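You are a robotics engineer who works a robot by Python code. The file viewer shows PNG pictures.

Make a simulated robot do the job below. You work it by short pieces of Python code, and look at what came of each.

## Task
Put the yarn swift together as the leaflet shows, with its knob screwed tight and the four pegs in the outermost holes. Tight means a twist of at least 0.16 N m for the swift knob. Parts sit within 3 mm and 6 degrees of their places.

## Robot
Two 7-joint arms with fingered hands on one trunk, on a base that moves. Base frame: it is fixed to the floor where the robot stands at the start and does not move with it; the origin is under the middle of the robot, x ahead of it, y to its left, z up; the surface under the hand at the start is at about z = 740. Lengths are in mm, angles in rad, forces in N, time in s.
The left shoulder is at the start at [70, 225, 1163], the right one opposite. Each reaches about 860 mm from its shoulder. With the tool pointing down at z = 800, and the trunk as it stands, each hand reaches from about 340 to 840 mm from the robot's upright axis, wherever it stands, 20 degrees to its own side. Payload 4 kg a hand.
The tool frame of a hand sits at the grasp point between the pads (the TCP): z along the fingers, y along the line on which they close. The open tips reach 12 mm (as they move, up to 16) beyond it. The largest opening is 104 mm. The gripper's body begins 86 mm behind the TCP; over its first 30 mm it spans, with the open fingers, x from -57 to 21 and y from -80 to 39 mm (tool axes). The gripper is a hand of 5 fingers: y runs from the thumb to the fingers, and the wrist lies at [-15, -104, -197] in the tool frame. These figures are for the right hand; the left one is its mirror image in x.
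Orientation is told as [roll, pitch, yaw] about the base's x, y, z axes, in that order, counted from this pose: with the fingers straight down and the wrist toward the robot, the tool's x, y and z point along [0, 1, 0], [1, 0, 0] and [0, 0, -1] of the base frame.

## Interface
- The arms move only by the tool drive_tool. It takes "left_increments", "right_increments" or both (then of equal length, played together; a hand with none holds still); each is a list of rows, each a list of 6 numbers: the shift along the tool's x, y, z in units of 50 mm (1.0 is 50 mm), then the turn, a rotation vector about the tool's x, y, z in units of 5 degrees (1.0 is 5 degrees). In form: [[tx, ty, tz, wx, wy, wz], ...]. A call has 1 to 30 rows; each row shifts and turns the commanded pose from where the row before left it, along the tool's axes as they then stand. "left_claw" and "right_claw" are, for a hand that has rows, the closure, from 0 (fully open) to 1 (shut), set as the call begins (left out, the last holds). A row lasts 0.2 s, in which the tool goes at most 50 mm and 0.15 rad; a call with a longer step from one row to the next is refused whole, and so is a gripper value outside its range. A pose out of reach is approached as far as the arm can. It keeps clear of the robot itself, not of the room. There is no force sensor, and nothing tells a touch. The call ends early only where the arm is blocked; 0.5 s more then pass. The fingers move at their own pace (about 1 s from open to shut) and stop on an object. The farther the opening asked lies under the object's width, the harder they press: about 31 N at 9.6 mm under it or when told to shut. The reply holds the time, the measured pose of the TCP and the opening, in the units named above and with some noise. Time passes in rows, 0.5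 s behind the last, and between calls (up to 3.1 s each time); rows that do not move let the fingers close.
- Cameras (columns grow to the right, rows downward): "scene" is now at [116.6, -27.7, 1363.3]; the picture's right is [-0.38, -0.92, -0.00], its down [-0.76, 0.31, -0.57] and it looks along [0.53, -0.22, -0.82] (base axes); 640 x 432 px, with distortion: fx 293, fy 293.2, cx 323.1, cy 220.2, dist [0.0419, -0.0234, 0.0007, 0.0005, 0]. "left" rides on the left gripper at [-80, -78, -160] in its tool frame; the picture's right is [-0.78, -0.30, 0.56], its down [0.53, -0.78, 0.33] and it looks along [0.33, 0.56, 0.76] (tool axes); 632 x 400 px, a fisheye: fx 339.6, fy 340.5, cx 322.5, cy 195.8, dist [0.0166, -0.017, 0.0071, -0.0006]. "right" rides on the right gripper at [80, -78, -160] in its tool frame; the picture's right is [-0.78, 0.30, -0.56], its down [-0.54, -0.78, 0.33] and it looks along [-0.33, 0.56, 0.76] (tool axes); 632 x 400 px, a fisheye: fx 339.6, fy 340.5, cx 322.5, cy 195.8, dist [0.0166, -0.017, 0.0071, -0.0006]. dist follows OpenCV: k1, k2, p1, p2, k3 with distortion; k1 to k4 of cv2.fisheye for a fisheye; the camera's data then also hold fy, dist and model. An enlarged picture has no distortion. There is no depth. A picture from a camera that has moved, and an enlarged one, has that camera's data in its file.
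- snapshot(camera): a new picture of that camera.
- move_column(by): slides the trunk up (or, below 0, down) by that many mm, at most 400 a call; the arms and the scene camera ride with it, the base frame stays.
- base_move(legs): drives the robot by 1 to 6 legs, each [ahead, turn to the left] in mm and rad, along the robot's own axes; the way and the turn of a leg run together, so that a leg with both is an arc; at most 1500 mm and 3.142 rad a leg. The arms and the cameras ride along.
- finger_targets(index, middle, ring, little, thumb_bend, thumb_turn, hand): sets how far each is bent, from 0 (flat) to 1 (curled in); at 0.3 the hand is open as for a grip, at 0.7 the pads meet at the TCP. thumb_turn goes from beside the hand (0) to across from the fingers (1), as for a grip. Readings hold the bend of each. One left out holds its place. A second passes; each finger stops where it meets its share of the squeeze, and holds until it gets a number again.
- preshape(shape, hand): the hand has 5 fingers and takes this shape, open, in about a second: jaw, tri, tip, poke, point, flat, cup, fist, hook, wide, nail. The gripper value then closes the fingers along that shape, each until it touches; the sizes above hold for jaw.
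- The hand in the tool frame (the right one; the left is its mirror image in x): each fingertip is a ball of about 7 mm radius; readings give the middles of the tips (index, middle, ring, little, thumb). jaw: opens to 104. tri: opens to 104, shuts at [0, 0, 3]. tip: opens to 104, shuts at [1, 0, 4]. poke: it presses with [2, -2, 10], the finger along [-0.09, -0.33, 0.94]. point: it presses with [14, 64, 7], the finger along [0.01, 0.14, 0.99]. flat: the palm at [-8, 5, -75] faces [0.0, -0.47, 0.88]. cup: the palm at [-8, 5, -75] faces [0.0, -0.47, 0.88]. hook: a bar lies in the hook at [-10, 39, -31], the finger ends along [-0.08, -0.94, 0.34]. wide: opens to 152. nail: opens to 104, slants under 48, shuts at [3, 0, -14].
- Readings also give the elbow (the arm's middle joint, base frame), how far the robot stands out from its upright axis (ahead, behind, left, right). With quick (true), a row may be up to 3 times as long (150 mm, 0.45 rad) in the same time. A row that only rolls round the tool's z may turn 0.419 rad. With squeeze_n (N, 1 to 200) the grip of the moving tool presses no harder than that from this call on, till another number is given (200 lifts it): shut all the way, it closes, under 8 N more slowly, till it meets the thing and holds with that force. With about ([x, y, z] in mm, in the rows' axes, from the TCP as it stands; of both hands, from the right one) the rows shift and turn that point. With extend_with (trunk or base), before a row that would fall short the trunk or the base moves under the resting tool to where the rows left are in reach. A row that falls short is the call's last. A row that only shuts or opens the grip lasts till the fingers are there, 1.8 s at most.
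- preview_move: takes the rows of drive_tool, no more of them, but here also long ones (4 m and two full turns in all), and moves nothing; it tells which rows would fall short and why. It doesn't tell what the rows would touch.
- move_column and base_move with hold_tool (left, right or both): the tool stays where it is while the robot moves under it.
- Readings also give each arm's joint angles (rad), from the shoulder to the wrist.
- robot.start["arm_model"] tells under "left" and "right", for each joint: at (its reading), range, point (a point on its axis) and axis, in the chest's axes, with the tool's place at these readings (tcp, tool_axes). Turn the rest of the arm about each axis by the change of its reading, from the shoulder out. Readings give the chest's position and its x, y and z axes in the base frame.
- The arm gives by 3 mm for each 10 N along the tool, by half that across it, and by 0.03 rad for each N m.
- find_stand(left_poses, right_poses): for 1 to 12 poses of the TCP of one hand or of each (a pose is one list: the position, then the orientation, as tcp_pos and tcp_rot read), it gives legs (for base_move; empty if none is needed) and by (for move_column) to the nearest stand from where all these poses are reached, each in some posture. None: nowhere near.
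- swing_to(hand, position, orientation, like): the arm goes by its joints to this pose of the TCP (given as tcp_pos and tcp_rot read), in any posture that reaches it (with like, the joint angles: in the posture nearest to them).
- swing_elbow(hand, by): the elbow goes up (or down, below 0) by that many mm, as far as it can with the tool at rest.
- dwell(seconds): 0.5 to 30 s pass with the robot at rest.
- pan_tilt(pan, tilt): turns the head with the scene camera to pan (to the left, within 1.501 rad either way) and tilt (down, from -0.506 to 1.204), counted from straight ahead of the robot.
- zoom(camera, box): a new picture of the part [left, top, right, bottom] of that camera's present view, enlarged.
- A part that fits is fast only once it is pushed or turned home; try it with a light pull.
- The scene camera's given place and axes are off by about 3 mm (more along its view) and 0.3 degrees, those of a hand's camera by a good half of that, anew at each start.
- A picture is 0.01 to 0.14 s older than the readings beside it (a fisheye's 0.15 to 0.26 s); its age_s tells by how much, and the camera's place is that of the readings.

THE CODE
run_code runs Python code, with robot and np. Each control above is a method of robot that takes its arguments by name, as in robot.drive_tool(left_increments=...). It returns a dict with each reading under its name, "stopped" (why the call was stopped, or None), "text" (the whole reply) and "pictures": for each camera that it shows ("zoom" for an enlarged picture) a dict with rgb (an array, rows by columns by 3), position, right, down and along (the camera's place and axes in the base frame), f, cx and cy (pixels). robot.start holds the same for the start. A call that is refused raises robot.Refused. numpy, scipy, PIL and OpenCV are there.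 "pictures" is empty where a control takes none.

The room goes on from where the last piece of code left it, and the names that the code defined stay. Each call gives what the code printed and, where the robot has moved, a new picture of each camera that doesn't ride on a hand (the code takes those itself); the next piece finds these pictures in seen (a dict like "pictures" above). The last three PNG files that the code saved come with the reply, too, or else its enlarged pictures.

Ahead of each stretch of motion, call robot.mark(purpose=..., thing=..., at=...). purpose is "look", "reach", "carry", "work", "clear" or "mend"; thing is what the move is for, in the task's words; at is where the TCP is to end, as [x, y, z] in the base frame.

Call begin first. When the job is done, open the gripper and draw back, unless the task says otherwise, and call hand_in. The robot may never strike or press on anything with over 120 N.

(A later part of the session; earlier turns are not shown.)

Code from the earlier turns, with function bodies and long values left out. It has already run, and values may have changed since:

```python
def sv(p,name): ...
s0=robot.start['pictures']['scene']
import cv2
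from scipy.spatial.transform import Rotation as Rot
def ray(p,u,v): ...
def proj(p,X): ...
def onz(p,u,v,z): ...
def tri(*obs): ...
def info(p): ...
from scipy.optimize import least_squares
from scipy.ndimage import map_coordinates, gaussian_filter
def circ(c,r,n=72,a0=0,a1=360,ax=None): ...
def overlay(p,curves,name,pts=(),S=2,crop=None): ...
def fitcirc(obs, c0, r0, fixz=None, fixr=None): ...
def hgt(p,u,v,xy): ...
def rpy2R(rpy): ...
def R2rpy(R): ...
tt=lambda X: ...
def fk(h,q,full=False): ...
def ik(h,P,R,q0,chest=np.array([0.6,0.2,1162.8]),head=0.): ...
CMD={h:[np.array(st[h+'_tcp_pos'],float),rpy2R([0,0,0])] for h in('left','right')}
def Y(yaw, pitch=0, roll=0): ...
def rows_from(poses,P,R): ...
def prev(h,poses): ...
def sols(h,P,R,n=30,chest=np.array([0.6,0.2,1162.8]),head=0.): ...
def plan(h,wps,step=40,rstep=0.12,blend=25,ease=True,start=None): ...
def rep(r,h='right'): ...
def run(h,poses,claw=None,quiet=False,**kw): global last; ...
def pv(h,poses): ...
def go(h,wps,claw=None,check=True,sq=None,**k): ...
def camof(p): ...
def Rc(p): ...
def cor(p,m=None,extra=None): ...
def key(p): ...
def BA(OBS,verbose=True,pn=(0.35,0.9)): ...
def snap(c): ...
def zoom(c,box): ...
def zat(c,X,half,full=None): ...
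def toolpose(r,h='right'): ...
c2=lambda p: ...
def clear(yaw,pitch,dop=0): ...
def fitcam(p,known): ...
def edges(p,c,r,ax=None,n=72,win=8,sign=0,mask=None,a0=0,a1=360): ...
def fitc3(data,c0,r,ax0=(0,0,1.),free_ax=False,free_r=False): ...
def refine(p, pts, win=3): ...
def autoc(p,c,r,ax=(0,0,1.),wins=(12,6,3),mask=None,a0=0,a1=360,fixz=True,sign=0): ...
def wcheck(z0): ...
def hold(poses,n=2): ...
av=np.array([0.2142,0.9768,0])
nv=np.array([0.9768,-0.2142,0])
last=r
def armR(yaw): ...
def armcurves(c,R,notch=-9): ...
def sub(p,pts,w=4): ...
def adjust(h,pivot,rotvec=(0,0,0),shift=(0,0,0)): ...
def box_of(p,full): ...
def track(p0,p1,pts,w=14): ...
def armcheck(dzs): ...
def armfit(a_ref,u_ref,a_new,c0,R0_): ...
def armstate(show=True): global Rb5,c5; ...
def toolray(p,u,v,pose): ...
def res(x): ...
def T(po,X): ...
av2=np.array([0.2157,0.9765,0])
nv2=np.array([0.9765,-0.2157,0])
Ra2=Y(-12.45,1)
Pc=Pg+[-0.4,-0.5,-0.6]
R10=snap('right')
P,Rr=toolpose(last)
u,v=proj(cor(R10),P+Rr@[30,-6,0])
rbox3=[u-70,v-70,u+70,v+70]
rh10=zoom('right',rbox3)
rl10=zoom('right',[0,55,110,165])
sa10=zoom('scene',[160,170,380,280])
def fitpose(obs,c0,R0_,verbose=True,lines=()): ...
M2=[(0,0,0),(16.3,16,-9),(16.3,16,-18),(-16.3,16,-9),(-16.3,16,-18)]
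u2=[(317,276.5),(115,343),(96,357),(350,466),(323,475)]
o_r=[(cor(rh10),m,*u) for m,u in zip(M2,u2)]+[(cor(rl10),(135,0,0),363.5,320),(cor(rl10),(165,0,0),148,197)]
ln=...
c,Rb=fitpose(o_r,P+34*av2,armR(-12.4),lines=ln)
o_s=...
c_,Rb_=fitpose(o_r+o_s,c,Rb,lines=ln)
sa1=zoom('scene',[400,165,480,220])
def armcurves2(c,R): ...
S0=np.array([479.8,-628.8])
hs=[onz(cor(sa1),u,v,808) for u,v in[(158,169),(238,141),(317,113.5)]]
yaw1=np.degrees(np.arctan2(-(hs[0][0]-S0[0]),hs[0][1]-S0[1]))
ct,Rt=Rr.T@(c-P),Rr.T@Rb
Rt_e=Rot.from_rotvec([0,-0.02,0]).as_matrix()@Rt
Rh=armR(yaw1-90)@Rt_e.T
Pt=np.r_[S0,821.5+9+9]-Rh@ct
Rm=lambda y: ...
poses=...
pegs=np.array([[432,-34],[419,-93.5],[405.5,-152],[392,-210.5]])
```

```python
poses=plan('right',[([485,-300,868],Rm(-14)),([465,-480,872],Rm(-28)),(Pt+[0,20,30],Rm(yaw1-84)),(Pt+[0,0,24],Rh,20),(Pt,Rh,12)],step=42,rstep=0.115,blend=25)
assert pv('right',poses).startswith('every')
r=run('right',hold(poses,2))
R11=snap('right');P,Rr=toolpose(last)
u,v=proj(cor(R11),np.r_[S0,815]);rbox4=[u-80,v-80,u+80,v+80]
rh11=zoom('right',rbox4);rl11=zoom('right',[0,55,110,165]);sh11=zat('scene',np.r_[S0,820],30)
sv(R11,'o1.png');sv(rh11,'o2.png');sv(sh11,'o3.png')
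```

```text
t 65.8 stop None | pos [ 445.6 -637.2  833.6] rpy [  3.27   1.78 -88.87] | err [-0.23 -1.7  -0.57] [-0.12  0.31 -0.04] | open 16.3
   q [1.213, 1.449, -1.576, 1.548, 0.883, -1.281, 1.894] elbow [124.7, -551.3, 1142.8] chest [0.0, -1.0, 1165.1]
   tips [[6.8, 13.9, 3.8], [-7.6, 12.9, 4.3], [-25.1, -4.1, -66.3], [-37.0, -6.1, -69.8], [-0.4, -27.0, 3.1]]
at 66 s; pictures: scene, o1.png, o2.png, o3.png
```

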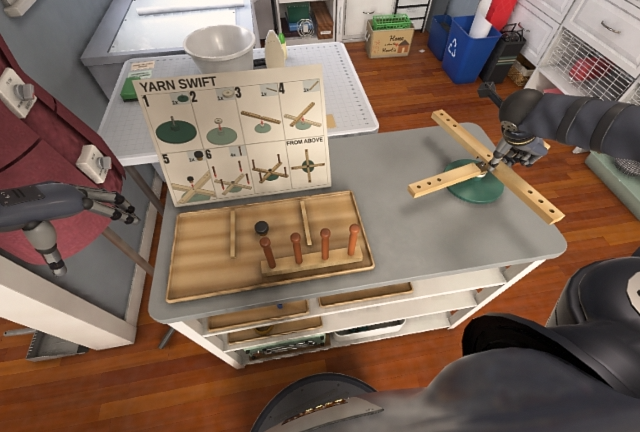

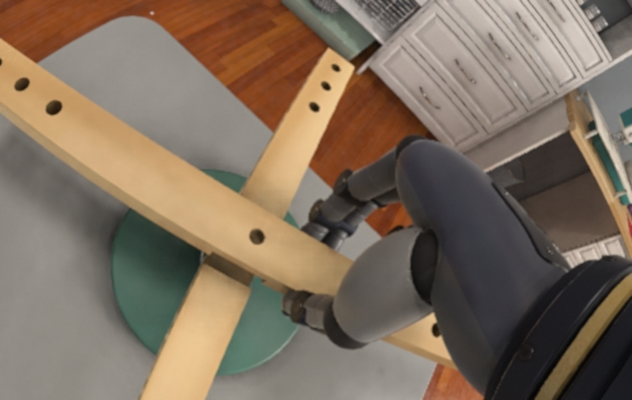

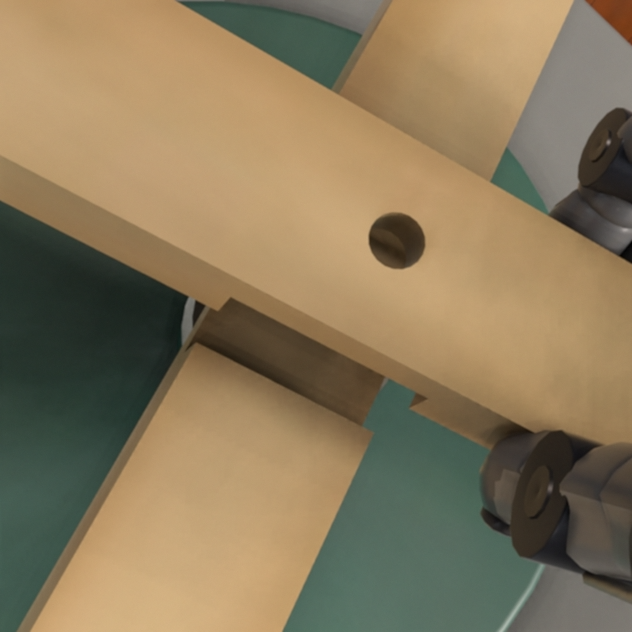

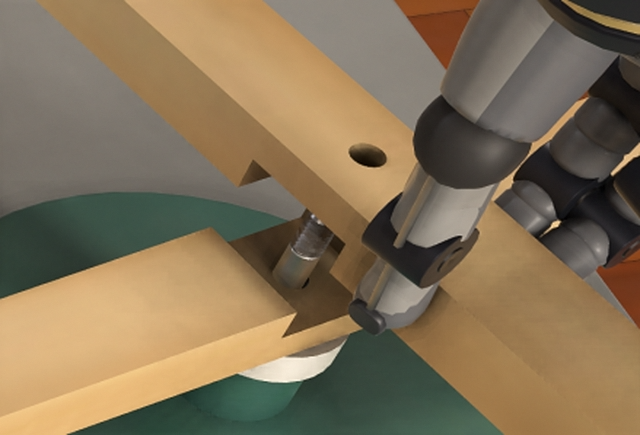

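```python
rr11=zoom('right',[285,45,365,125]);sw11=zoom('scene',[395,100,585,230]);sv(rr11,'o1.png');sv(sw11,'o2.png');sv(rl11,'o3.png')
```

```text
at 66 s; pictures: o1.png, o2.png, o3.png
```

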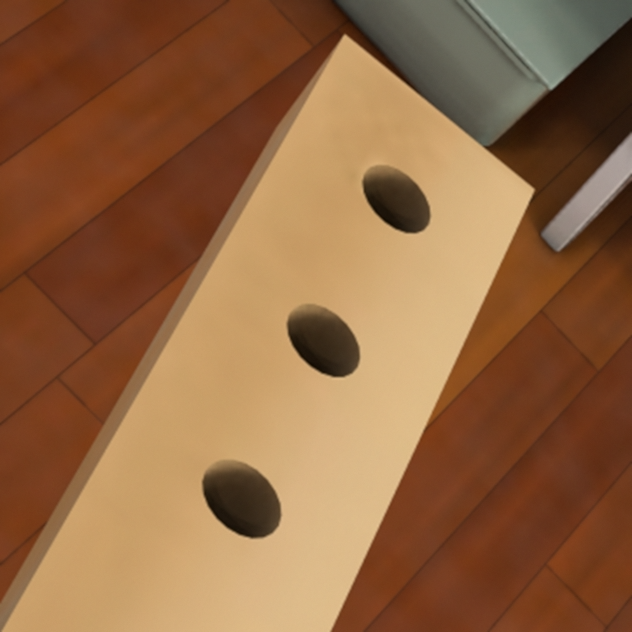

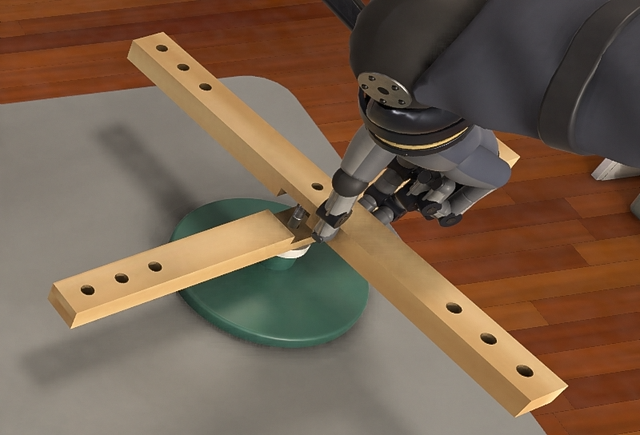

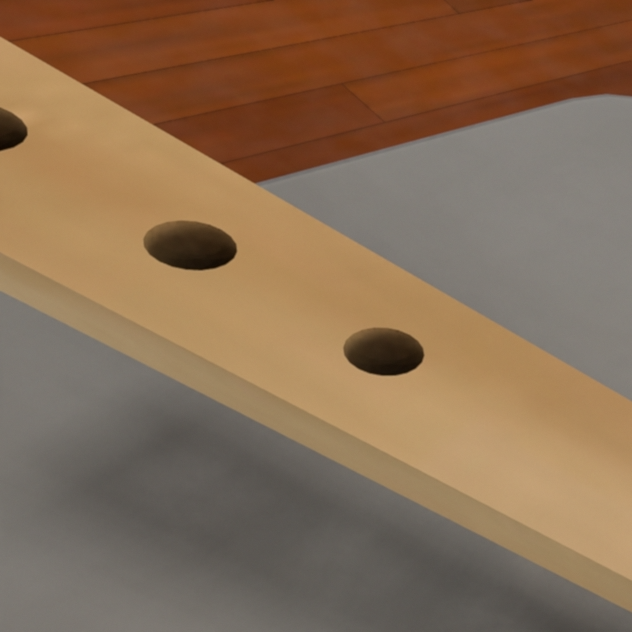

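```python
X1=(1,0,0)
def jointfit(O1,L1,O2,L2,c1,R1,c2_,R2):
    # O: (pic,model,u,v); L: (pic,model,dir,u,v). the scene camera gets a free small offset
    def prep(O,L): return [(p['cam'],ray(cor(p),u,v),np.array(m,float),None) for p,m,u,v in O]+[(p['cam'],ray(cor(p),u,v),np.array(m,float),np.array(e,float)) for p,m,e,u,v in L]
    D=[prep(O1,L1),prep(O2,L2)]
    def poses_(x): return [(x[:3],Rot.from_rotvec([0,0,x[3]]).as_matrix()@Rot.from_rotvec([x[4],x[5],0]).as_matrix()@R1),(x[6:9],Rot.from_rotvec(x[9:12]).as_matrix()@R2)]
    def res(x,raw=False):
        o=[];Rs_=Rot.from_rotvec(x[15:18]/1000).as_matrix()
        for (c,R),DD in zip(poses_(x),D):
            for cam,(a,d),m,e in DD:
                X=c+R@m
                if cam=='scene': X=x[:3]+Rs_@(X-x[:3])+x[12:15]
                v=X-a;s=1 if raw else (0.12 if cam!='scene' else 0.2)*(1+abs(m[0])/100)
                if e is None: o.append(np.cross(v,d)/s)
                else: n=np.cross(d,R@e);o.append(np.array([v@n/np.linalg.norm(n),0,0])/s)
        return np.array(o) if raw else np.r_[np.concatenate(o),x[12:15]/2,x[15:18]/3,x[4:6]/0.003]
    s=least_squares(res,np.r_[c1,0,0,0,c2_,np.zeros(9)],loss='soft_l1');print('resid',np.linalg.norm(res(s.x,True),axis=1),'scene off',s.x[12:])
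    (a,Ra_),(b,Rb_)=poses_(s.x);yw=lambda R:np.degrees(np.arctan2(-R[0,0],R[1,0]))
    print('arm1',a,yw(Ra_),Ra_[:,2],'| arm2',b,yw(Rb_),Rb_[:,2]);print('hole bottom - spindle',b+Rb_@[0,0,-9]-a,'yaw error',yw(Rb_)-yw(Ra_)+90)
    return a,Ra_,b,Rb_
O1=[(rh11,(16.3,-16,0),195,343),(rh11,(16.3,16,0),373,434),(rr11,(-135,0,0),241.5,498.5),(rr11,(-165,0,0),323.5,340.5),(rr11,(-195,0,0),397,199),(sh11,(16.3,-16,0),211,228),(sh11,(16.3,16,0),296,314),(sh11,(16.3,16,-9),283,338)]+[(sw11,(s,0,0),u,v) for s,u,v in[(195,87,290),(165,121.5,278),(135,155,267)]]
L1=[(rh11,(0,-16,0),X1,31,631),(rh11,(0,-16,0),X1,339,93),(rh11,(0,-16,0),X1,391,1),(rh11,(0,16,0),X1,284,631),(rh11,(0,16,0),X1,491,180),(rh11,(0,16,0),X1,573,1)]
O2=[(rh11,m,*u) for m,u in zip(M2,[(397,240),(231,297),(217,310),(428,399),(409,408)])]+[(rl11,(135,0,0),383.5,351.5),(rl11,(165,0,0),190,245)]+[(sh11,m,*u) for m,u in zip(M2,[(367,155),(254,160),(238,186),(345,243),(329,270)])]+[(sw11,(s,0,0),u,v) for s,u,v in[(195,162,48),(165,183,67.5),(135,205,87),(-135,453.5,308),(-165,488,339),(-195,524.5,371)]]
L2=[(rh11,(0,-16,0),X1,u,v) for u,v in[(180,1),(338,95),(491,182),(630,264)]]+[(rh11,(0,16,0),X1,1,155)]
ca,Ra1,cb,Rb2=jointfit(O1,L1,O2,L2,np.r_[S0,808],armR(yaw1),P+Rr@ct,Rr@Rt)
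overlay(cor(rh11),armcurves(ca,Ra1)+armcurves2(cb,Rb2),'o1.png')
```

```text
resid [0.15 0.11 0.05 0.1  0.18 0.18 0.19 0.62 0.35 0.26 0.25 0.03 0.04 0.16 0.21 0.08 0.01 0.03 0.07 0.21 0.07 0.16 0.32 0.33 0.15 0.32 0.3  0.1  0.35
 0.23 0.3  0.37 0.37 0.53 0.33 0.19 0.14 0.06 0.15 0.  ] scene off [-0.75 -0.66 -0.04 -0.39 -2.14 -1.71]
arm1 [ 480.13 -628.53  808.16] 0.6955700446348628 [ 0. -0.  1.] | arm2 [ 481.17 -631.13  838.47] -89.52759620216801 [ 0.04 -0.01  1.  ]
hole bottom - spindle [ 0.7  -2.48 21.32] yaw error -0.2231662468028759
at 66 s; pictures: o1.png
```

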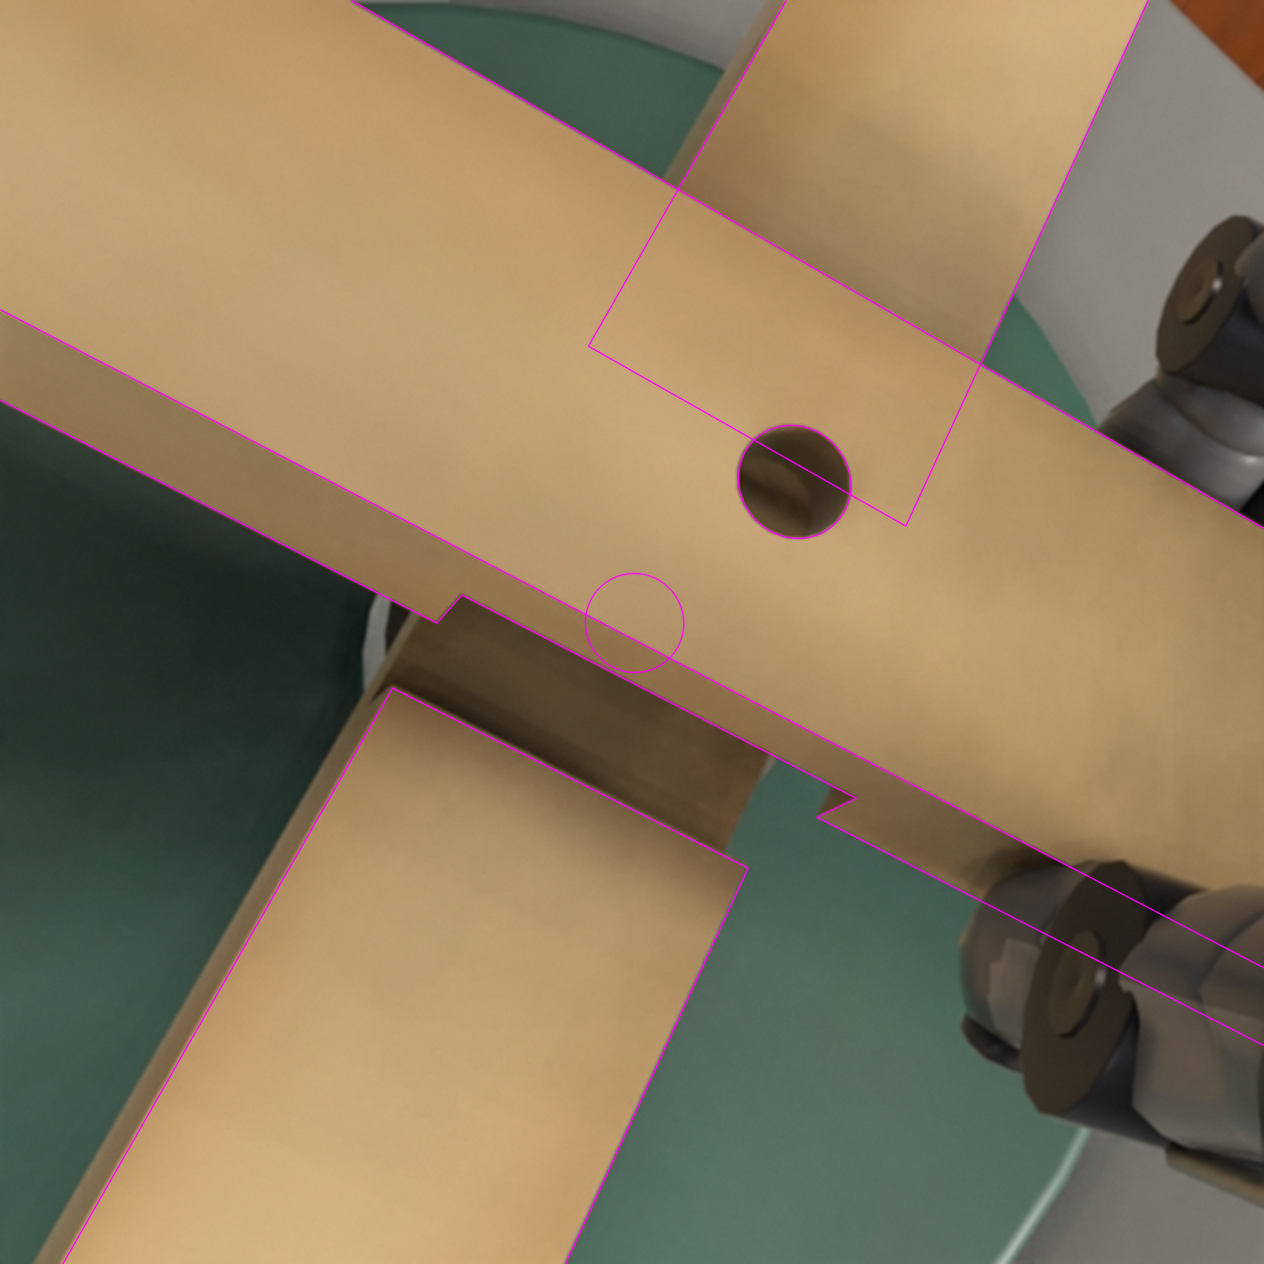

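```python
def gray(p): return cv2.cvtColor(np.asarray(p['rgb']).astype(np.uint8),cv2.COLOR_RGB2GRAY).astype(np.float32)
def retrack(O,L,old,new,mp,w=11,S=14,qmin=0.85):
    On=[];Ln=[]
    for p,m,u,v in O:
        q=mp[id(p)];pr=proj(cor(q),new[0]+new[1]@np.array(m,float))+np.array([u,v])-proj(cor(p),old[0]+old[1]@np.array(m,float))
        ww=w
        if m[1]==0: ww=int(min(60,1.35*np.linalg.norm(proj(cor(p),old[0]+old[1]@(np.array(m,float)+[5,0,0]))-proj(cor(p),old[0]+old[1]@np.array(m,float))))+6)
        T=cv2.getRectSubPix(gray(p),(2*ww+1,2*ww+1),(float(u),float(v)));I=cv2.getRectSubPix(gray(q),(2*(ww+S)+1,2*(ww+S)+1),(float(pr[0]),float(pr[1])))
        mm=cv2.matchTemplate(I,T,cv2.TM_CCOEFF_NORMED);j,i=np.unravel_index(np.argmax(mm),mm.shape)
        if mm[j,i]<qmin or min(i,j)<1 or max(i,j)>2*S-1: continue
        f=lambda a,b,c_:0.5*(a-c_)/(a-2*b+c_+1e-9)
        On.append((q,m,pr[0]+i-S+f(*mm[j,i-1:i+2]),pr[1]+j-S+f(*mm[j-1:j+2,i])))
    for p,m,e,ss in L:
        q=mp[id(p)];im=gaussian_filter(np.asarray(q['rgb']).astype(float),(0.8,0.8,0))
        for s_ in ss:
            X=new[0]+new[1]@(np.array(m,float)+s_*np.array(e));a=proj(cor(q),X);t=proj(cor(q),X+new[1]@np.array(e,float))-a;t/=np.linalg.norm(t);nn=np.array([t[1],-t[0]])
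            if a.min()<14 or a[0]>im.shape[1]-14 or a[1]>im.shape[0]-14: continue
            s=np.arange(-9,9.01,.25);V=0
            for k in(-3,0,3):
                Q=a+k*t+np.outer(s,nn);V=V+np.stack([map_coordinates(im[...,c],[Q[:,1],Q[:,0]],order=3,prefilter=False) for c in range(3)],1)
            g=np.linalg.norm(np.gradient(V,axis=0),axis=1);i=np.argmax(g)
            if 0<i<len(s)-1: Ln.append((q,m,e,*(a+s[i]*nn)))
    return On,Ln
LS1=[(rh11,(0,16,0),X1,(30,40,50,-36,-44,-52)),(rh11,(0,-16,-18),X1,(40,50))];LS2=[(rh11,(0,-16,0),X1,(-8,30,40,50)),(rh11,(0,16,-18),X1,(30,40,50))]
REF=(ca.copy(),Ra1.copy(),cb.copy(),Rb2.copy());u,v=proj(cor(s0),np.r_[S0,820]);sbox4=[u-30,v-20.4,u+30,v+20.4]
ct,Rt=Rr.T@(cb-P),Rr.T@Rb2
def crosscheck():
    global ca,Ra1,cb,Rb2,ct,Rt,mp
    P,Rr=toolpose(last);mp={id(rh11):zoom('right',rbox4),id(rl11):zoom('right',[0,55,110,165]),id(rr11):zoom('right',[285,45,365,125]),id(sh11):zoom('scene',sbox4),id(sw11):zoom('scene',[395,100,585,230])}
    cb,Rb2=P+Rr@ct,Rr@Rt
    for it in range(2):
        a1,l1=retrack(O1,LS1,REF[:2],(ca,Ra1),mp);a2,l2=retrack(O2,LS2,REF[2:],(cb,Rb2),mp)
        if it==1: print(len(a1),len(l1),len(a2),len(l2))
        import io,contextlib
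        with contextlib.redirect_stdout(io.StringIO() if it==0 else __import__('sys').stdout): ca,Ra1,cb,Rb2=jointfit(a1,l1,a2,l2,ca,armR(np.degrees(np.arctan2(-Ra1[0,0],Ra1[1,0]))),cb,Rb2)
    ct,Rt=Rr.T@(cb-P),Rr.T@Rb2
    overlay(cor(mp[id(rh11)]),armcurves(ca,Ra1)[:2]+armcurves2(cb,Rb2),'o1.png',S=1);sv(mp[id(sh11)],'o2.png')
tg=adjust('right',cb+[0,0,-9],(-0.008,-0.032,0.0035),(-0.7,2.3,-5.5))
r=run('right',hold([((CMD['right'][0]+tg[0])/2,tg[1]),tg],2))
crosscheck()
```

```text
t 66.6 stop None | pos [ 444.3 -634.2  827.2] rpy [  5.33   1.26 -88.69] | err [-0.72 -0.9  -0.37] [-0.13  0.07 -0.13] | open 16.3
   q [1.192, 1.459, -1.585, 1.574, 0.855, -1.244, 1.948] elbow [123.7, -549.8, 1141.4] chest [0.1, -1.1, 1165.1]
   tips [[6.8, 13.9, 3.8], [-7.6, 12.9, 4.3], [-25.1, -4.1, -66.3], [-37.0, -6.1, -69.8], [-0.4, -27.0, 3.1]]
11 7 16 5
resid [0.04 0.12 0.13 0.17 0.29 2.04 0.13 0.83 0.38 0.43 0.24 0.17 0.16 0.05 0.05 0.06 0.89 0.9  0.08 0.07 0.12 0.15 0.07 0.1  0.11 0.26 0.19 0.21 0.25
 0.2  0.3  0.31 0.45 0.19 0.03 0.03 0.03 0.03 0.  ] scene off [-0.14 -1.16  1.71  2.03 -0.99 -1.06]
arm1 [ 479.94 -628.58  805.43] 0.6511805919515243 [0. 0. 1.] | arm2 [ 480.75 -628.66  830.23] -89.42656434761733 [ 0.   -0.01  1.  ]
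hole bottom - spindle [ 0.79 -0.02 15.8 ] yaw error -0.0777449395688592
at 67 s; pictures: scene, o1.png, o2.png
```

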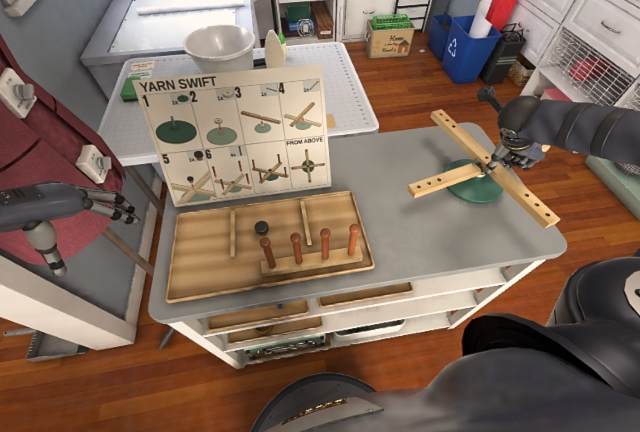

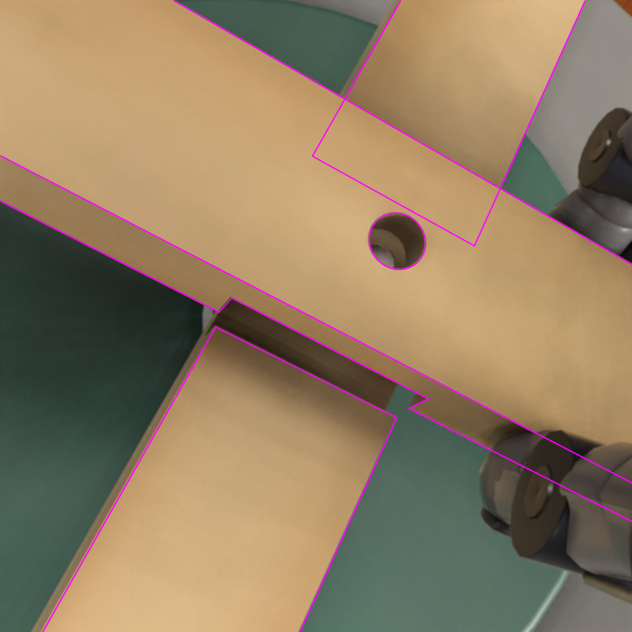

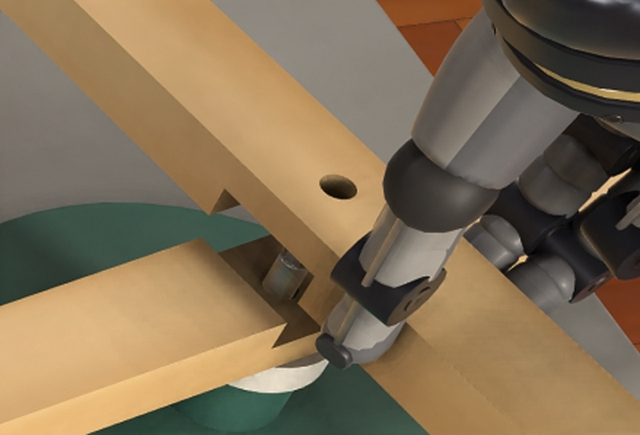

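```python
P0,Rh=CMD['right'][0].copy()+[-0.6,0.1,0],CMD['right'][1]
r=run('right',hold([(P0-[0,0,z],Rh) for z in (1.5,3.5,5.5)],2))
LS1=[(rh11,(0,16,0),X1,(30,40,50,-36,-44,-52)),(rh11,(0,-16,0),X1,(-40,-48))]
crosscheck()
for p in (rh11,mp[id(rh11)]): print(p['position'],p['age_s'])
```

```text
t 67.7 stop None | pos [ 445.6 -633.8  822.3] rpy [  5.21   1.26 -88.75] | err [ 1.18 -0.6   0.23] [-0.13  0.19 -0.19] | open 16.3
   q [1.183, 1.45, -1.588, 1.567, 0.852, -1.237, 1.957] elbow [124.4, -549.6, 1142.2] chest [-0.1, -1.0, 1165.1]
   tips [[6.8, 13.9, 3.8], [-7.6, 12.9, 4.3], [-25.1, -4.1, -66.3], [-37.0, -6.1, -69.8], [-0.4, -27.0, 3.1]]
9 6 14 5
resid [0.21 0.07 0.11 0.11 0.6  0.77 0.34 0.33 0.18 0.01 0.   0.01 0.01 0.02 1.21 0.06 0.17 0.08 0.09 0.05 0.08 0.2  0.3  0.19 0.3  0.29 0.22 0.23 0.02
 0.02 0.03 0.02 0.01 0.01] scene off [ 0.18 -0.43 -1.12  0.65  0.24 -1.51]
arm1 [ 479.33 -629.03  808.75] 0.6651951244771958 [0. 0. 1.] | arm2 [ 480.29 -628.17  829.07] -89.50903052614103 [ 0.   -0.01  1.  ]
hole bottom - spindle [ 0.95  0.96 11.31] yaw error -0.1742256506182258
[ 513.9 -563.3 1000.8] 0.226
[ 507.7 -559.2  991.8] 0.215
at 68 s; pictures: scene, o1.png, o2.png
```

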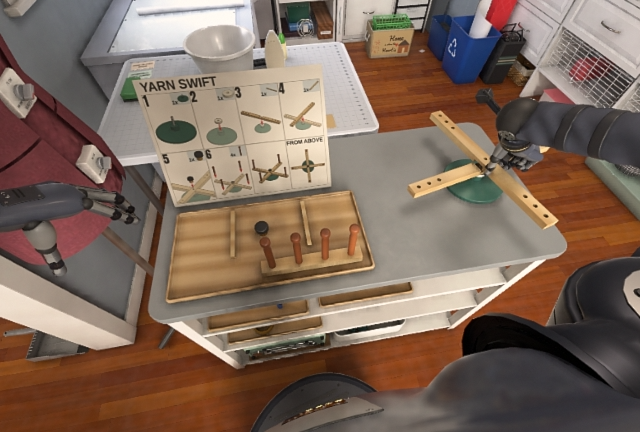

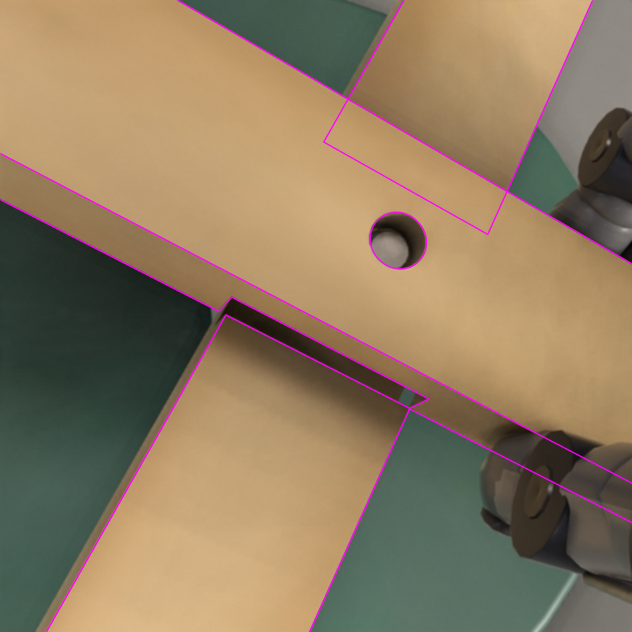

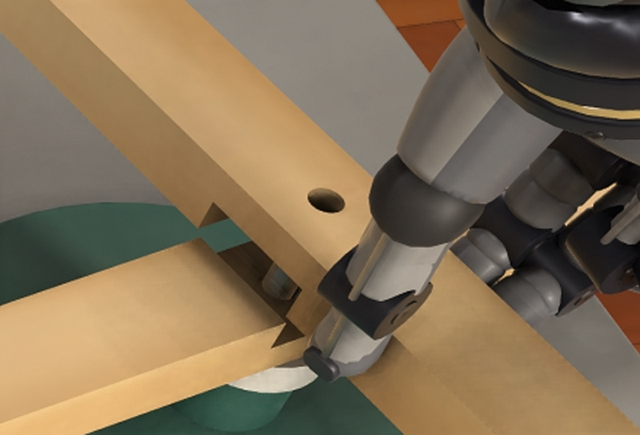

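```python
tg=adjust('right',cb,(-0.005,0,0.003),(-0.9,-0.8,0));P0,Rh=tg
r=run('right',hold([(P0-[0,0,z],Rh) for z in (0.5,2,3.5,5)],2))
crosscheck()
```

```text
t 69.0 stop None | pos [ 445.7 -634.1  817.4] rpy [  5.33   1.26 -88.75] | err [2.17 0.04 0.3 ] [ 0.16  0.07 -0.36] | open 16.3
   q [1.173, 1.447, -1.592, 1.559, 0.848, -1.222, 1.965] elbow [125.2, -549.5, 1141.4] chest [0.2, -0.9, 1165.1]
   tips [[6.5, 14.1, 4.8], [-10.9, 15.1, 5.0], [-25.1, -4.1, -66.3], [-37.0, -6.1, -69.8], [-1.5, -26.2, 2.8]]
9 6 13 5
resid [0.72 0.5  0.3  0.27 0.78 1.71 0.4  0.79 1.06 0.03 0.02 0.01 0.04 0.04 1.02 0.09 0.06 0.4  0.33 0.16 0.14 0.55 0.36 0.18 0.09 0.5  0.7  0.55 0.03
 0.03 0.01 0.02 0.  ] scene off [  1.28  -2.15  -2.15   4.4  -10.11  -0.74]
arm1 [ 479.83 -627.85  808.07] 0.6743915588507803 [0. 0. 1.] | arm2 [ 479.29 -630.17  823.57] -87.97832980511394 [-0.03 -0.04  1.  ]
hole bottom - spindle [-0.24 -1.91  6.51] yaw error 1.34727863603527
at 69 s; pictures: scene, o1.png, o2.png
```

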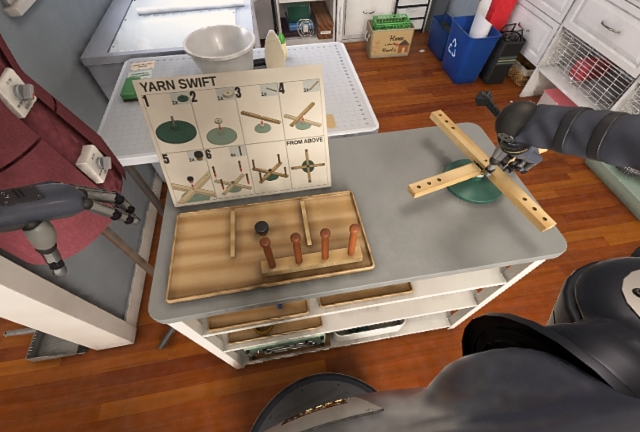

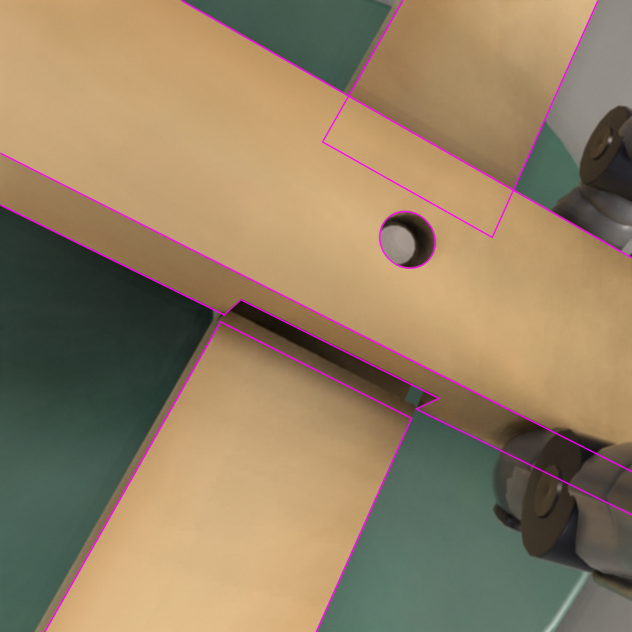

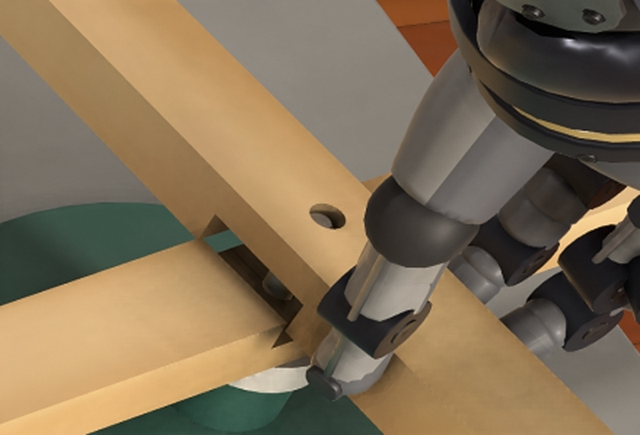

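```python
R12=snap('right');u,v=proj(cor(R12),np.r_[S0+[0,14],808]);rj=zoom('right',[u-38,v-38,u+38,v+38]);sv(rj,'o1.png')
sj=zat('scene',np.r_[S0+[-3,10],806],16);sv(sj,'o2.png');sv(mp[id(sw11)],'o3.png')
```

```text
at 69 s; pictures: o1.png, o2.png, o3.png
```

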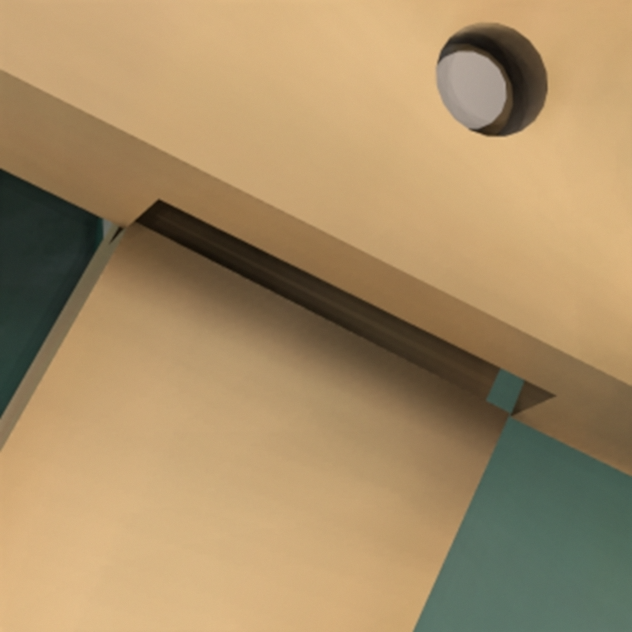

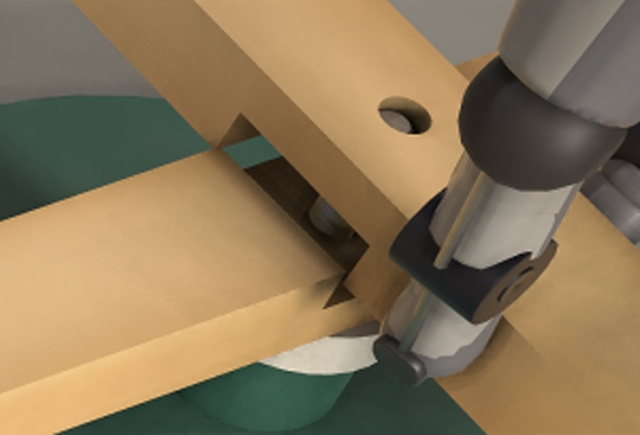

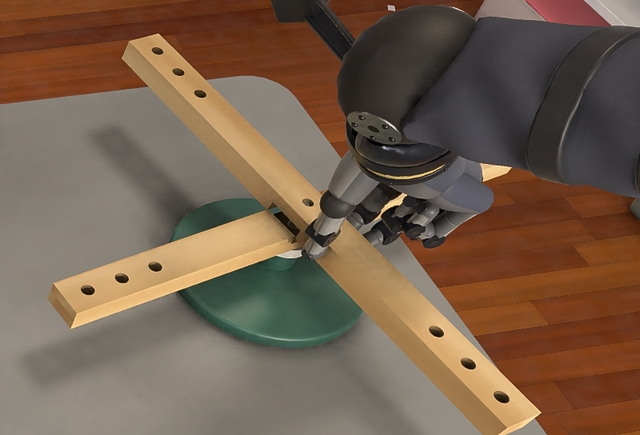

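```python
sw12=mp[id(sw11)]
O1n=[(rj,(16.3,16,0),511,416),(sj,(16.3,16,0),346,274),(sj,(16.3,16,-9),322,308)]+[o for o in retrack(O1,[],REF[:2],(ca,Ra1),mp)[0] if abs(o[1][0])>100]
L1n=[(rj,(16.3,0,0),(0,1,0),140,224),(rj,(16.3,0,0),(0,1,0),320,315),(rj,(16.3,0,0),(0,1,0),486,402),(rj,(0,16,0),X1,413,631),(rj,(0,-16,0),X1,1,452),(rj,(0,-16,0),X1,100,275),(sj,(0,-16,0),X1,1,226),(sj,(0,-16,0),X1,205,151)]+[l for l in retrack([],LS1,REF[:2],(ca,Ra1),mp)[1]]
O2n=[(rj,(0,0,0),492,79),(rj,(16.3,16,-9),159,200),(rj,(16.3,16,-18),126,226),(rj,(-16.3,16,-9),556,395),(rj,(-16.3,16,-18),510,415),(sj,(0,0,0),404.5,115),(sj,(16.3,16,-9),242,112),(sj,(16.3,16,-18),216,148),(sj,(-16.3,16,-9),369,245),(sj,(-16.3,16,-18),343,283)]+[(sw12,(s,0,0),u,v) for s,u,v in[(195,157.5,51),(165,179,72),(135,201,94),(-135,436,331.5),(-165,468.5,363.5),(-195,502,397)]]+[o for o in retrack(O2,[],REF[2:],(cb,Rb2),mp)[0] if o[0]['cam']=='right' and abs(o[1][0])>100]
L2n=[(rj,(0,16,-18),X1,1,169),(rj,(0,16,-18),X1,631,476),(rj,(0,16,0),X1,1,70),(rj,(0,16,0),X1,631,387)]+retrack([],LS2,REF[2:],(cb,Rb2),mp)[1]
ca,Ra1,cb,Rb2=jointfit(O1n,L1n,O2n,L2n,ca,armR(0.67),cb,Rb2)
for m in [(16.3,16,-18),(16.3,-16,-18),(-16.3,16,-18),(-16.3,-16,-18)]: print(m,'in arm1 frame',Ra1.T@(cb+Rb2@np.array(m)-ca))
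print('spindle top',tri((cor(rj),473,90),(cor(sj),391,122))[0]-ca, onz(cor(rj),473,90,ca[2]+13.4)-ca)
overlay(cor(rj),armcurves(ca,Ra1)[:2]+armcurves2(cb,Rb2),'o1.png')
```

```text
resid [0.23 0.22 0.42 0.1  0.19 0.24 0.33 0.2  0.55 0.05 0.1  0.05 0.03 0.   0.08 0.48 0.24 0.   0.04 0.03 0.02 0.01 1.21 0.01 0.06 0.22 0.1  0.14 0.21
 0.09 0.38 0.23 0.1  0.28 0.58 0.78 0.32 0.26 0.44 0.2  0.13 0.06 0.02 0.   0.02 0.02 0.02 0.03 0.07 0.06] scene off [ 0.72 -0.88 -0.58 -1.81 -7.04 -6.14]
arm1 [ 479.63 -630.06  807.15] 0.6572280614501648 [0. 0. 1.] | arm2 [ 479.19 -630.34  823.19] -87.8782771203523 [-0.03 -0.04  1.  ]
hole bottom - spindle [-0.12  0.09  7.05] yaw error 1.4644948181975366
(16.3, 16, -18) in arm1 frame [ 16.85 -16.05  -0.67]
(16.3, -16, -18) in arm1 frame [-15.11 -16.91  -2.  ]
(-16.3, 16, -18) in arm1 frame [16.02 16.52 -1.86]
(-16.3, -16, -18) in arm1 frame [-15.94  15.66  -3.19]
spindle top [ 0.36  0.77 14.36] [ 0.    0.13 13.4 ]
at 69 s; pictures: o1.png
```

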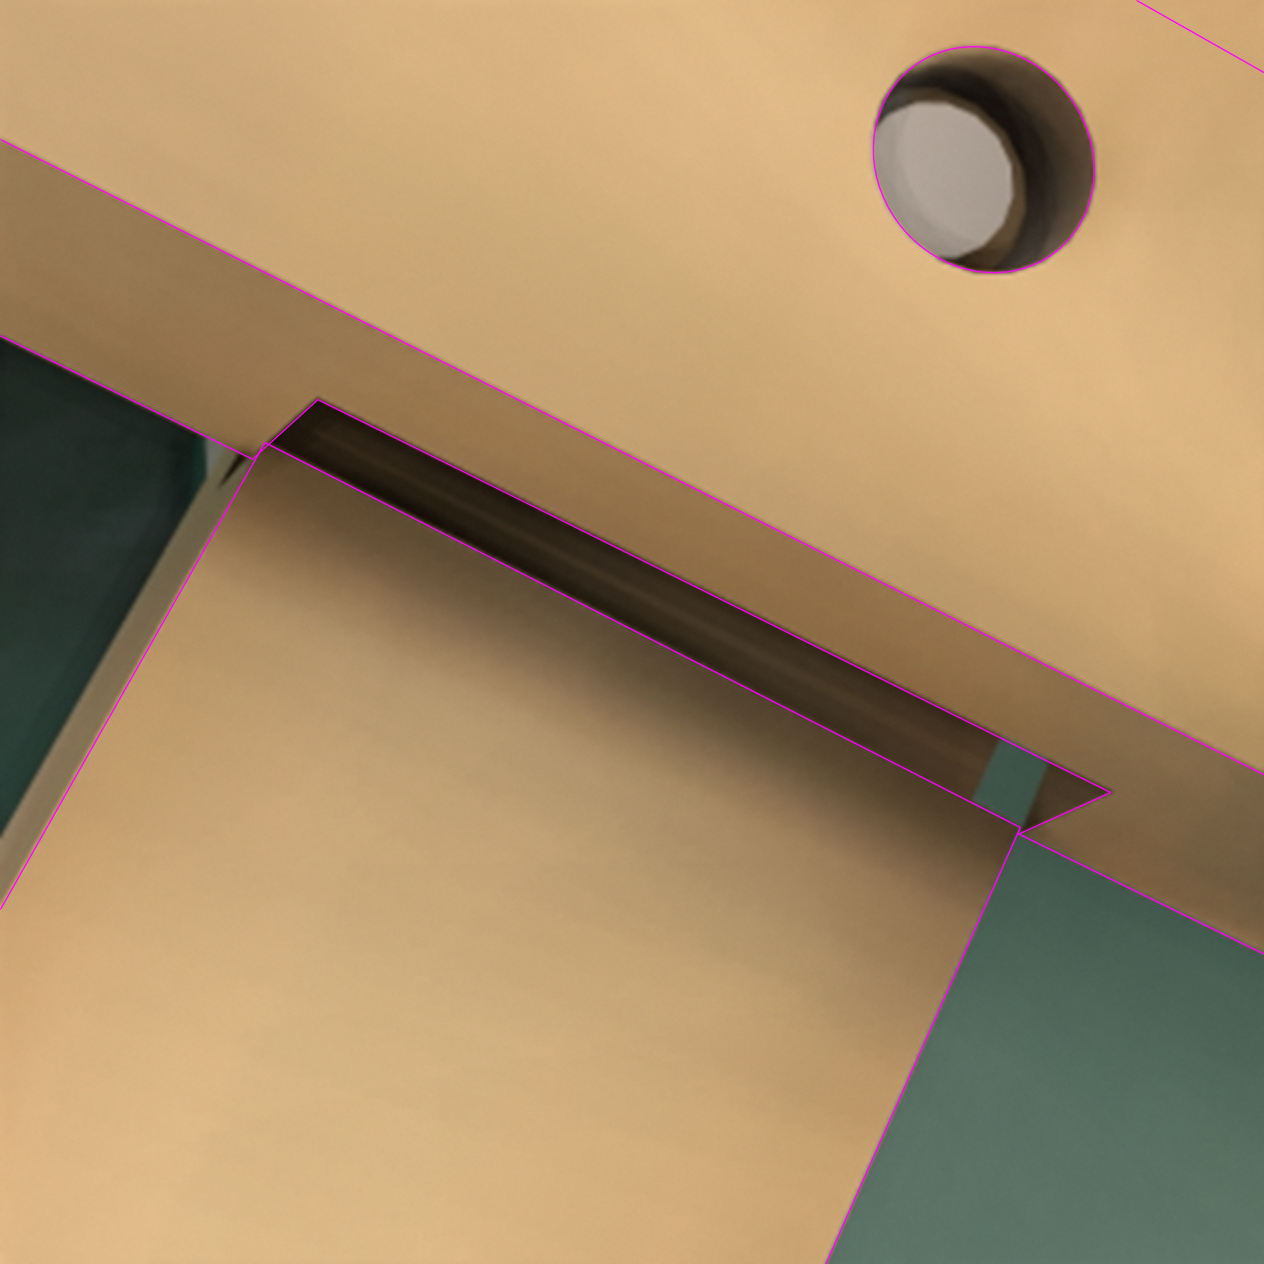

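```python
robot.mark(purpose='mend',thing='swift arm with the notch down',at=[445,-634,819])
P,Rr=toolpose(last);ct,Rt=Rr.T@(cb-P),Rr.T@Rb2;print(ct,Rt)
REF2=(ca.copy(),Ra1.copy(),cb.copy(),Rb2.copy());rjb=[u-38,v-38,u+38,v+38] if False else None
u,v=proj(cor(R12),np.r_[S0+[0,14],808]);rjb=[u-38,v-38,u+38,v+38]
r=run('right',hold([(CMD['right'][0]+[-0.8,0.2,2.0],CMD['right'][1])],2))
rj2=zoom('right',rjb);sj2=zat('scene',np.r_[S0+[-3,10],806],16);sw13=zoom('scene',[395,100,585,230]);rl13=zoom('right',[0,55,110,165]);rr13=zoom('right',[285,45,365,125])
sv(rj2,'o1.png');sv(sj2,'o2.png');sv(sw13,'o3.png')
```

```text
[33.95 -3.16 -2.58] [[ 1.   -0.01  0.06]
 [-0.02 -1.    0.02]
 [ 0.06 -0.02 -1.  ]]
t 69.9 stop None | pos [ 445.5 -633.7  818.9] rpy [  5.5    1.26 -88.52] | err [ 2.77  0.24 -0.2 ] [ 0.16 -0.1  -0.13] | open 16.0
   q [1.171, 1.452, -1.59, 1.567, 0.843, -1.22, 1.965] elbow [121.8, -550.3, 1141.9] chest [0.4, -1.2, 1165.1]
   tips [[7.2, 14.3, 4.7], [-10.5, 15.4, 3.5], [-25.1, -4.1, -66.3], [-37.0, -6.1, -69.8], [-1.5, -26.2, 2.8]]
at 70 s; pictures: scene, o1.png, o2.png, o3.png
```

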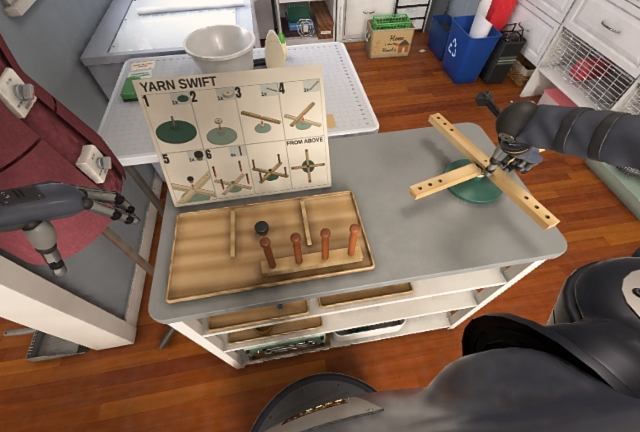

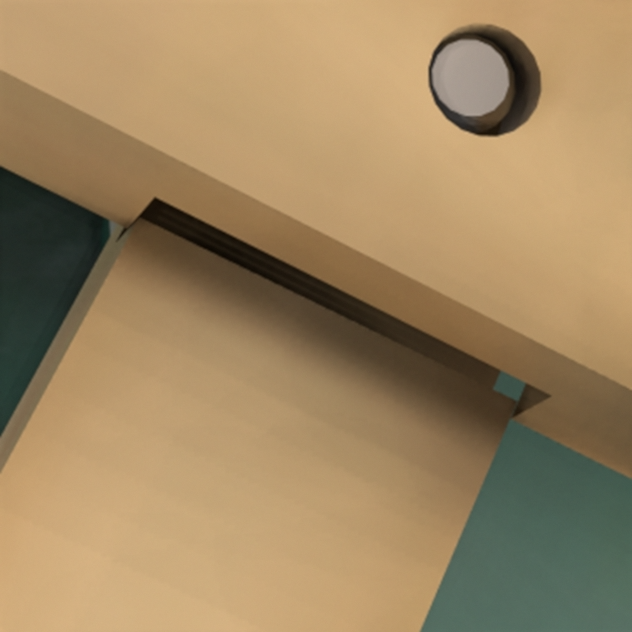

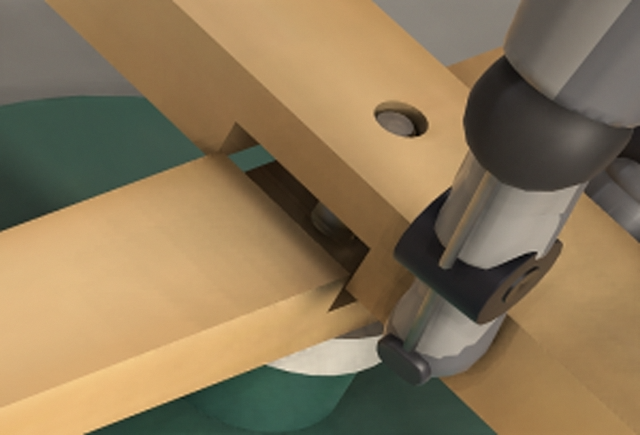

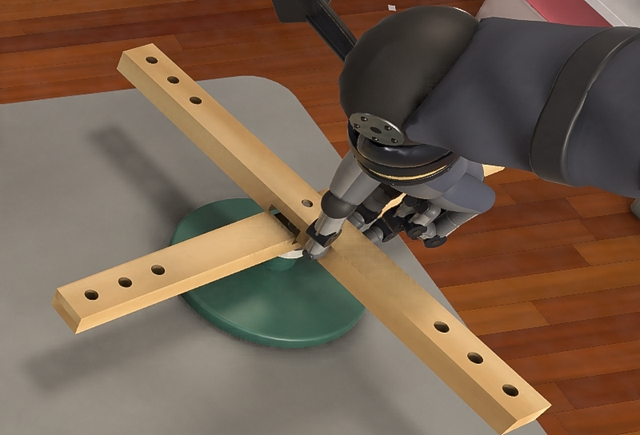

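```python
mp2={id(rl11):rl13,id(rr11):rr13}
O1n=[(rj2,(16.3,16,0),517,403),(sj2,(16.3,16,0),351,275),(sj2,(16.3,16,-9),328,311)]+[(sw13,(s,0,0),u,v) for s,u,v in[(195,91,295),(165,124.5,282.5),(135,158,270)]]
t=track(rr11,rr13,[(241.5,498.5),(323.5,340.5),(397,199)],w=50);print(t);O1n+=[(rr13,(s,0,0),u,v) for s,(u,v,q) in zip((-135,-165,-195),t) if q>.85]
L1n=[(rj2,(16.3,0,0),(0,1,0),141,217),(rj2,(16.3,0,0),(0,1,0),492,390),(rj2,(0,16,0),X1,421,631),(rj2,(0,-16,0),X1,1,474),(rj2,(0,-16,0),X1,125,240),(sj2,(0,-16,0),X1,1,232),(sj2,(0,-16,0),X1,205,155)]
O2n=[(rj2,(0,0,0),485,80),(rj2,(16.3,16,-9),155,198),(rj2,(-16.3,16,-9),551,396),(sj2,(0,0,0),401,119),(sj2,(16.3,16,-9),236,121),(sj2,(-16.3,16,-9),369,249),(sj2,(-16.3,16,-18),345,287)]+[(sw13,(s,0,0),u,v) for s,u,v in[(195,152,60),(165,173.5,80),(135,195.5,100.5),(-135,441.5,327),(-165,475,358),(-195,510,390)]]
t=track(rl11,rl13,[(383.5,351.5),(190,245)],w=50);print(t);O2n+=[(rl13,(s,0,0),u,v) for s,(u,v,q) in zip((135,165),t) if q>.85]
L2n=[(rj2,(0,16,-18),X1,1,165),(rj2,(0,16,-18),X1,631,478),(rj2,(0,16,0),X1,1,70),(rj2,(0,16,0),X1,631,390)]
ca,Ra1,cb,Rb2=jointfit(O1n,L1n,O2n,L2n,ca,armR(2.3),cb,Rb2)
for m in [(16.3,16,-18),(16.3,-16,-18),(-16.3,16,-18),(-16.3,-16,-18)]: print(m,'in arm1 frame',Ra1.T@(cb+Rb2@np.array(m)-ca))
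P,Rr=toolpose(last);print(Rr.T@(cb-P),Rr.T@Rb2,onz(cor(rj2),472,77,ca[2]+13.4)-ca)
```

```text
[[185.44 478.5    0.2 ]
 [288.56 327.89   0.53]
 [371.25 243.99   0.94]]
[[388.59 359.45   1.  ]
 [195.   255.43   0.99]]
resid [ 0.05  0.04  0.33  0.29  0.35  0.1  18.08  0.02  0.04  0.09  0.09  0.18  0.41  0.15  0.04  0.06  0.05  0.1   0.08  0.13  0.12  0.18  0.11  0.25
  0.18  0.11  0.31  0.08  0.11  0.04  0.02  0.05  0.01] scene off [-0.35  0.68  1.06 -1.58  3.    6.58]
arm1 [ 479.01 -628.85  807.93] 1.6056856566632531 [ 0. -0.  1.] | arm2 [ 478.84 -628.55  823.2 ] -88.58660973849656 [ 0.   -0.03  1.  ]
hole bottom - spindle [-0.19  0.59  6.27] yaw error -0.19229539515981742
(16.3, 16, -18) in arm1 frame [ 16.82 -16.16  -2.28]
(16.3, -16, -18) in arm1 frame [-15.17 -16.05  -3.22]
(-16.3, 16, -18) in arm1 frame [16.93 16.44 -2.23]
(-16.3, -16, -18) in arm1 frame [-15.06  16.55  -3.17]
[33.71 -4.38 -0.98] [[ 1.    0.    0.1 ]
 [ 0.   -1.    0.01]
 [ 0.1  -0.01 -1.  ]] [ 0.52 -0.13 13.4 ]
at 70 s; pictures: none, as the robot has not moved
```

```python
robot.mark(purpose='carry',thing='swift arm with the notch down',at=[444,-635,803])
P0,Rh=adjust('right',cb+[0,0,-5],(-0.02,0,0.008),(-0.9,-0.9,0))
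r=run('right',hold([(P0-[0,0,z],Rh) for z in (0.5,2.5,4.5,6.5,8)],2))
rj3=zoom('right',rjb);sj3=zat('scene',np.r_[S0+[-3,10],806],16);sw14=zoom('scene',[395,100,585,230])
sv(rj3,'o1.png');sv(sj3,'o2.png');sv(sw14,'o3.png')
```

```text
t 71.4 stop None | pos [ 444.7 -635.7  814. ] rpy [  5.9    0.11 -88.12] | err [ 2.82 -0.59  2.79] [ 0.17 -0.53 -0.19] | open 15.8
   q [1.155, 1.447, -1.597, 1.569, 0.812, -1.208, 1.991] elbow [125.6, -547.6, 1139.5] chest [0.3, -0.6, 1165.2]
   tips [[7.6, 13.8, 3.9], [-8.1, 14.4, 5.6], [-25.1, -4.1, -66.3], [-37.0, -6.1, -69.8], [-1.5, -26.2, 2.8]]
at 71 s; pictures: scene, o1.png, o2.png, o3.png
```

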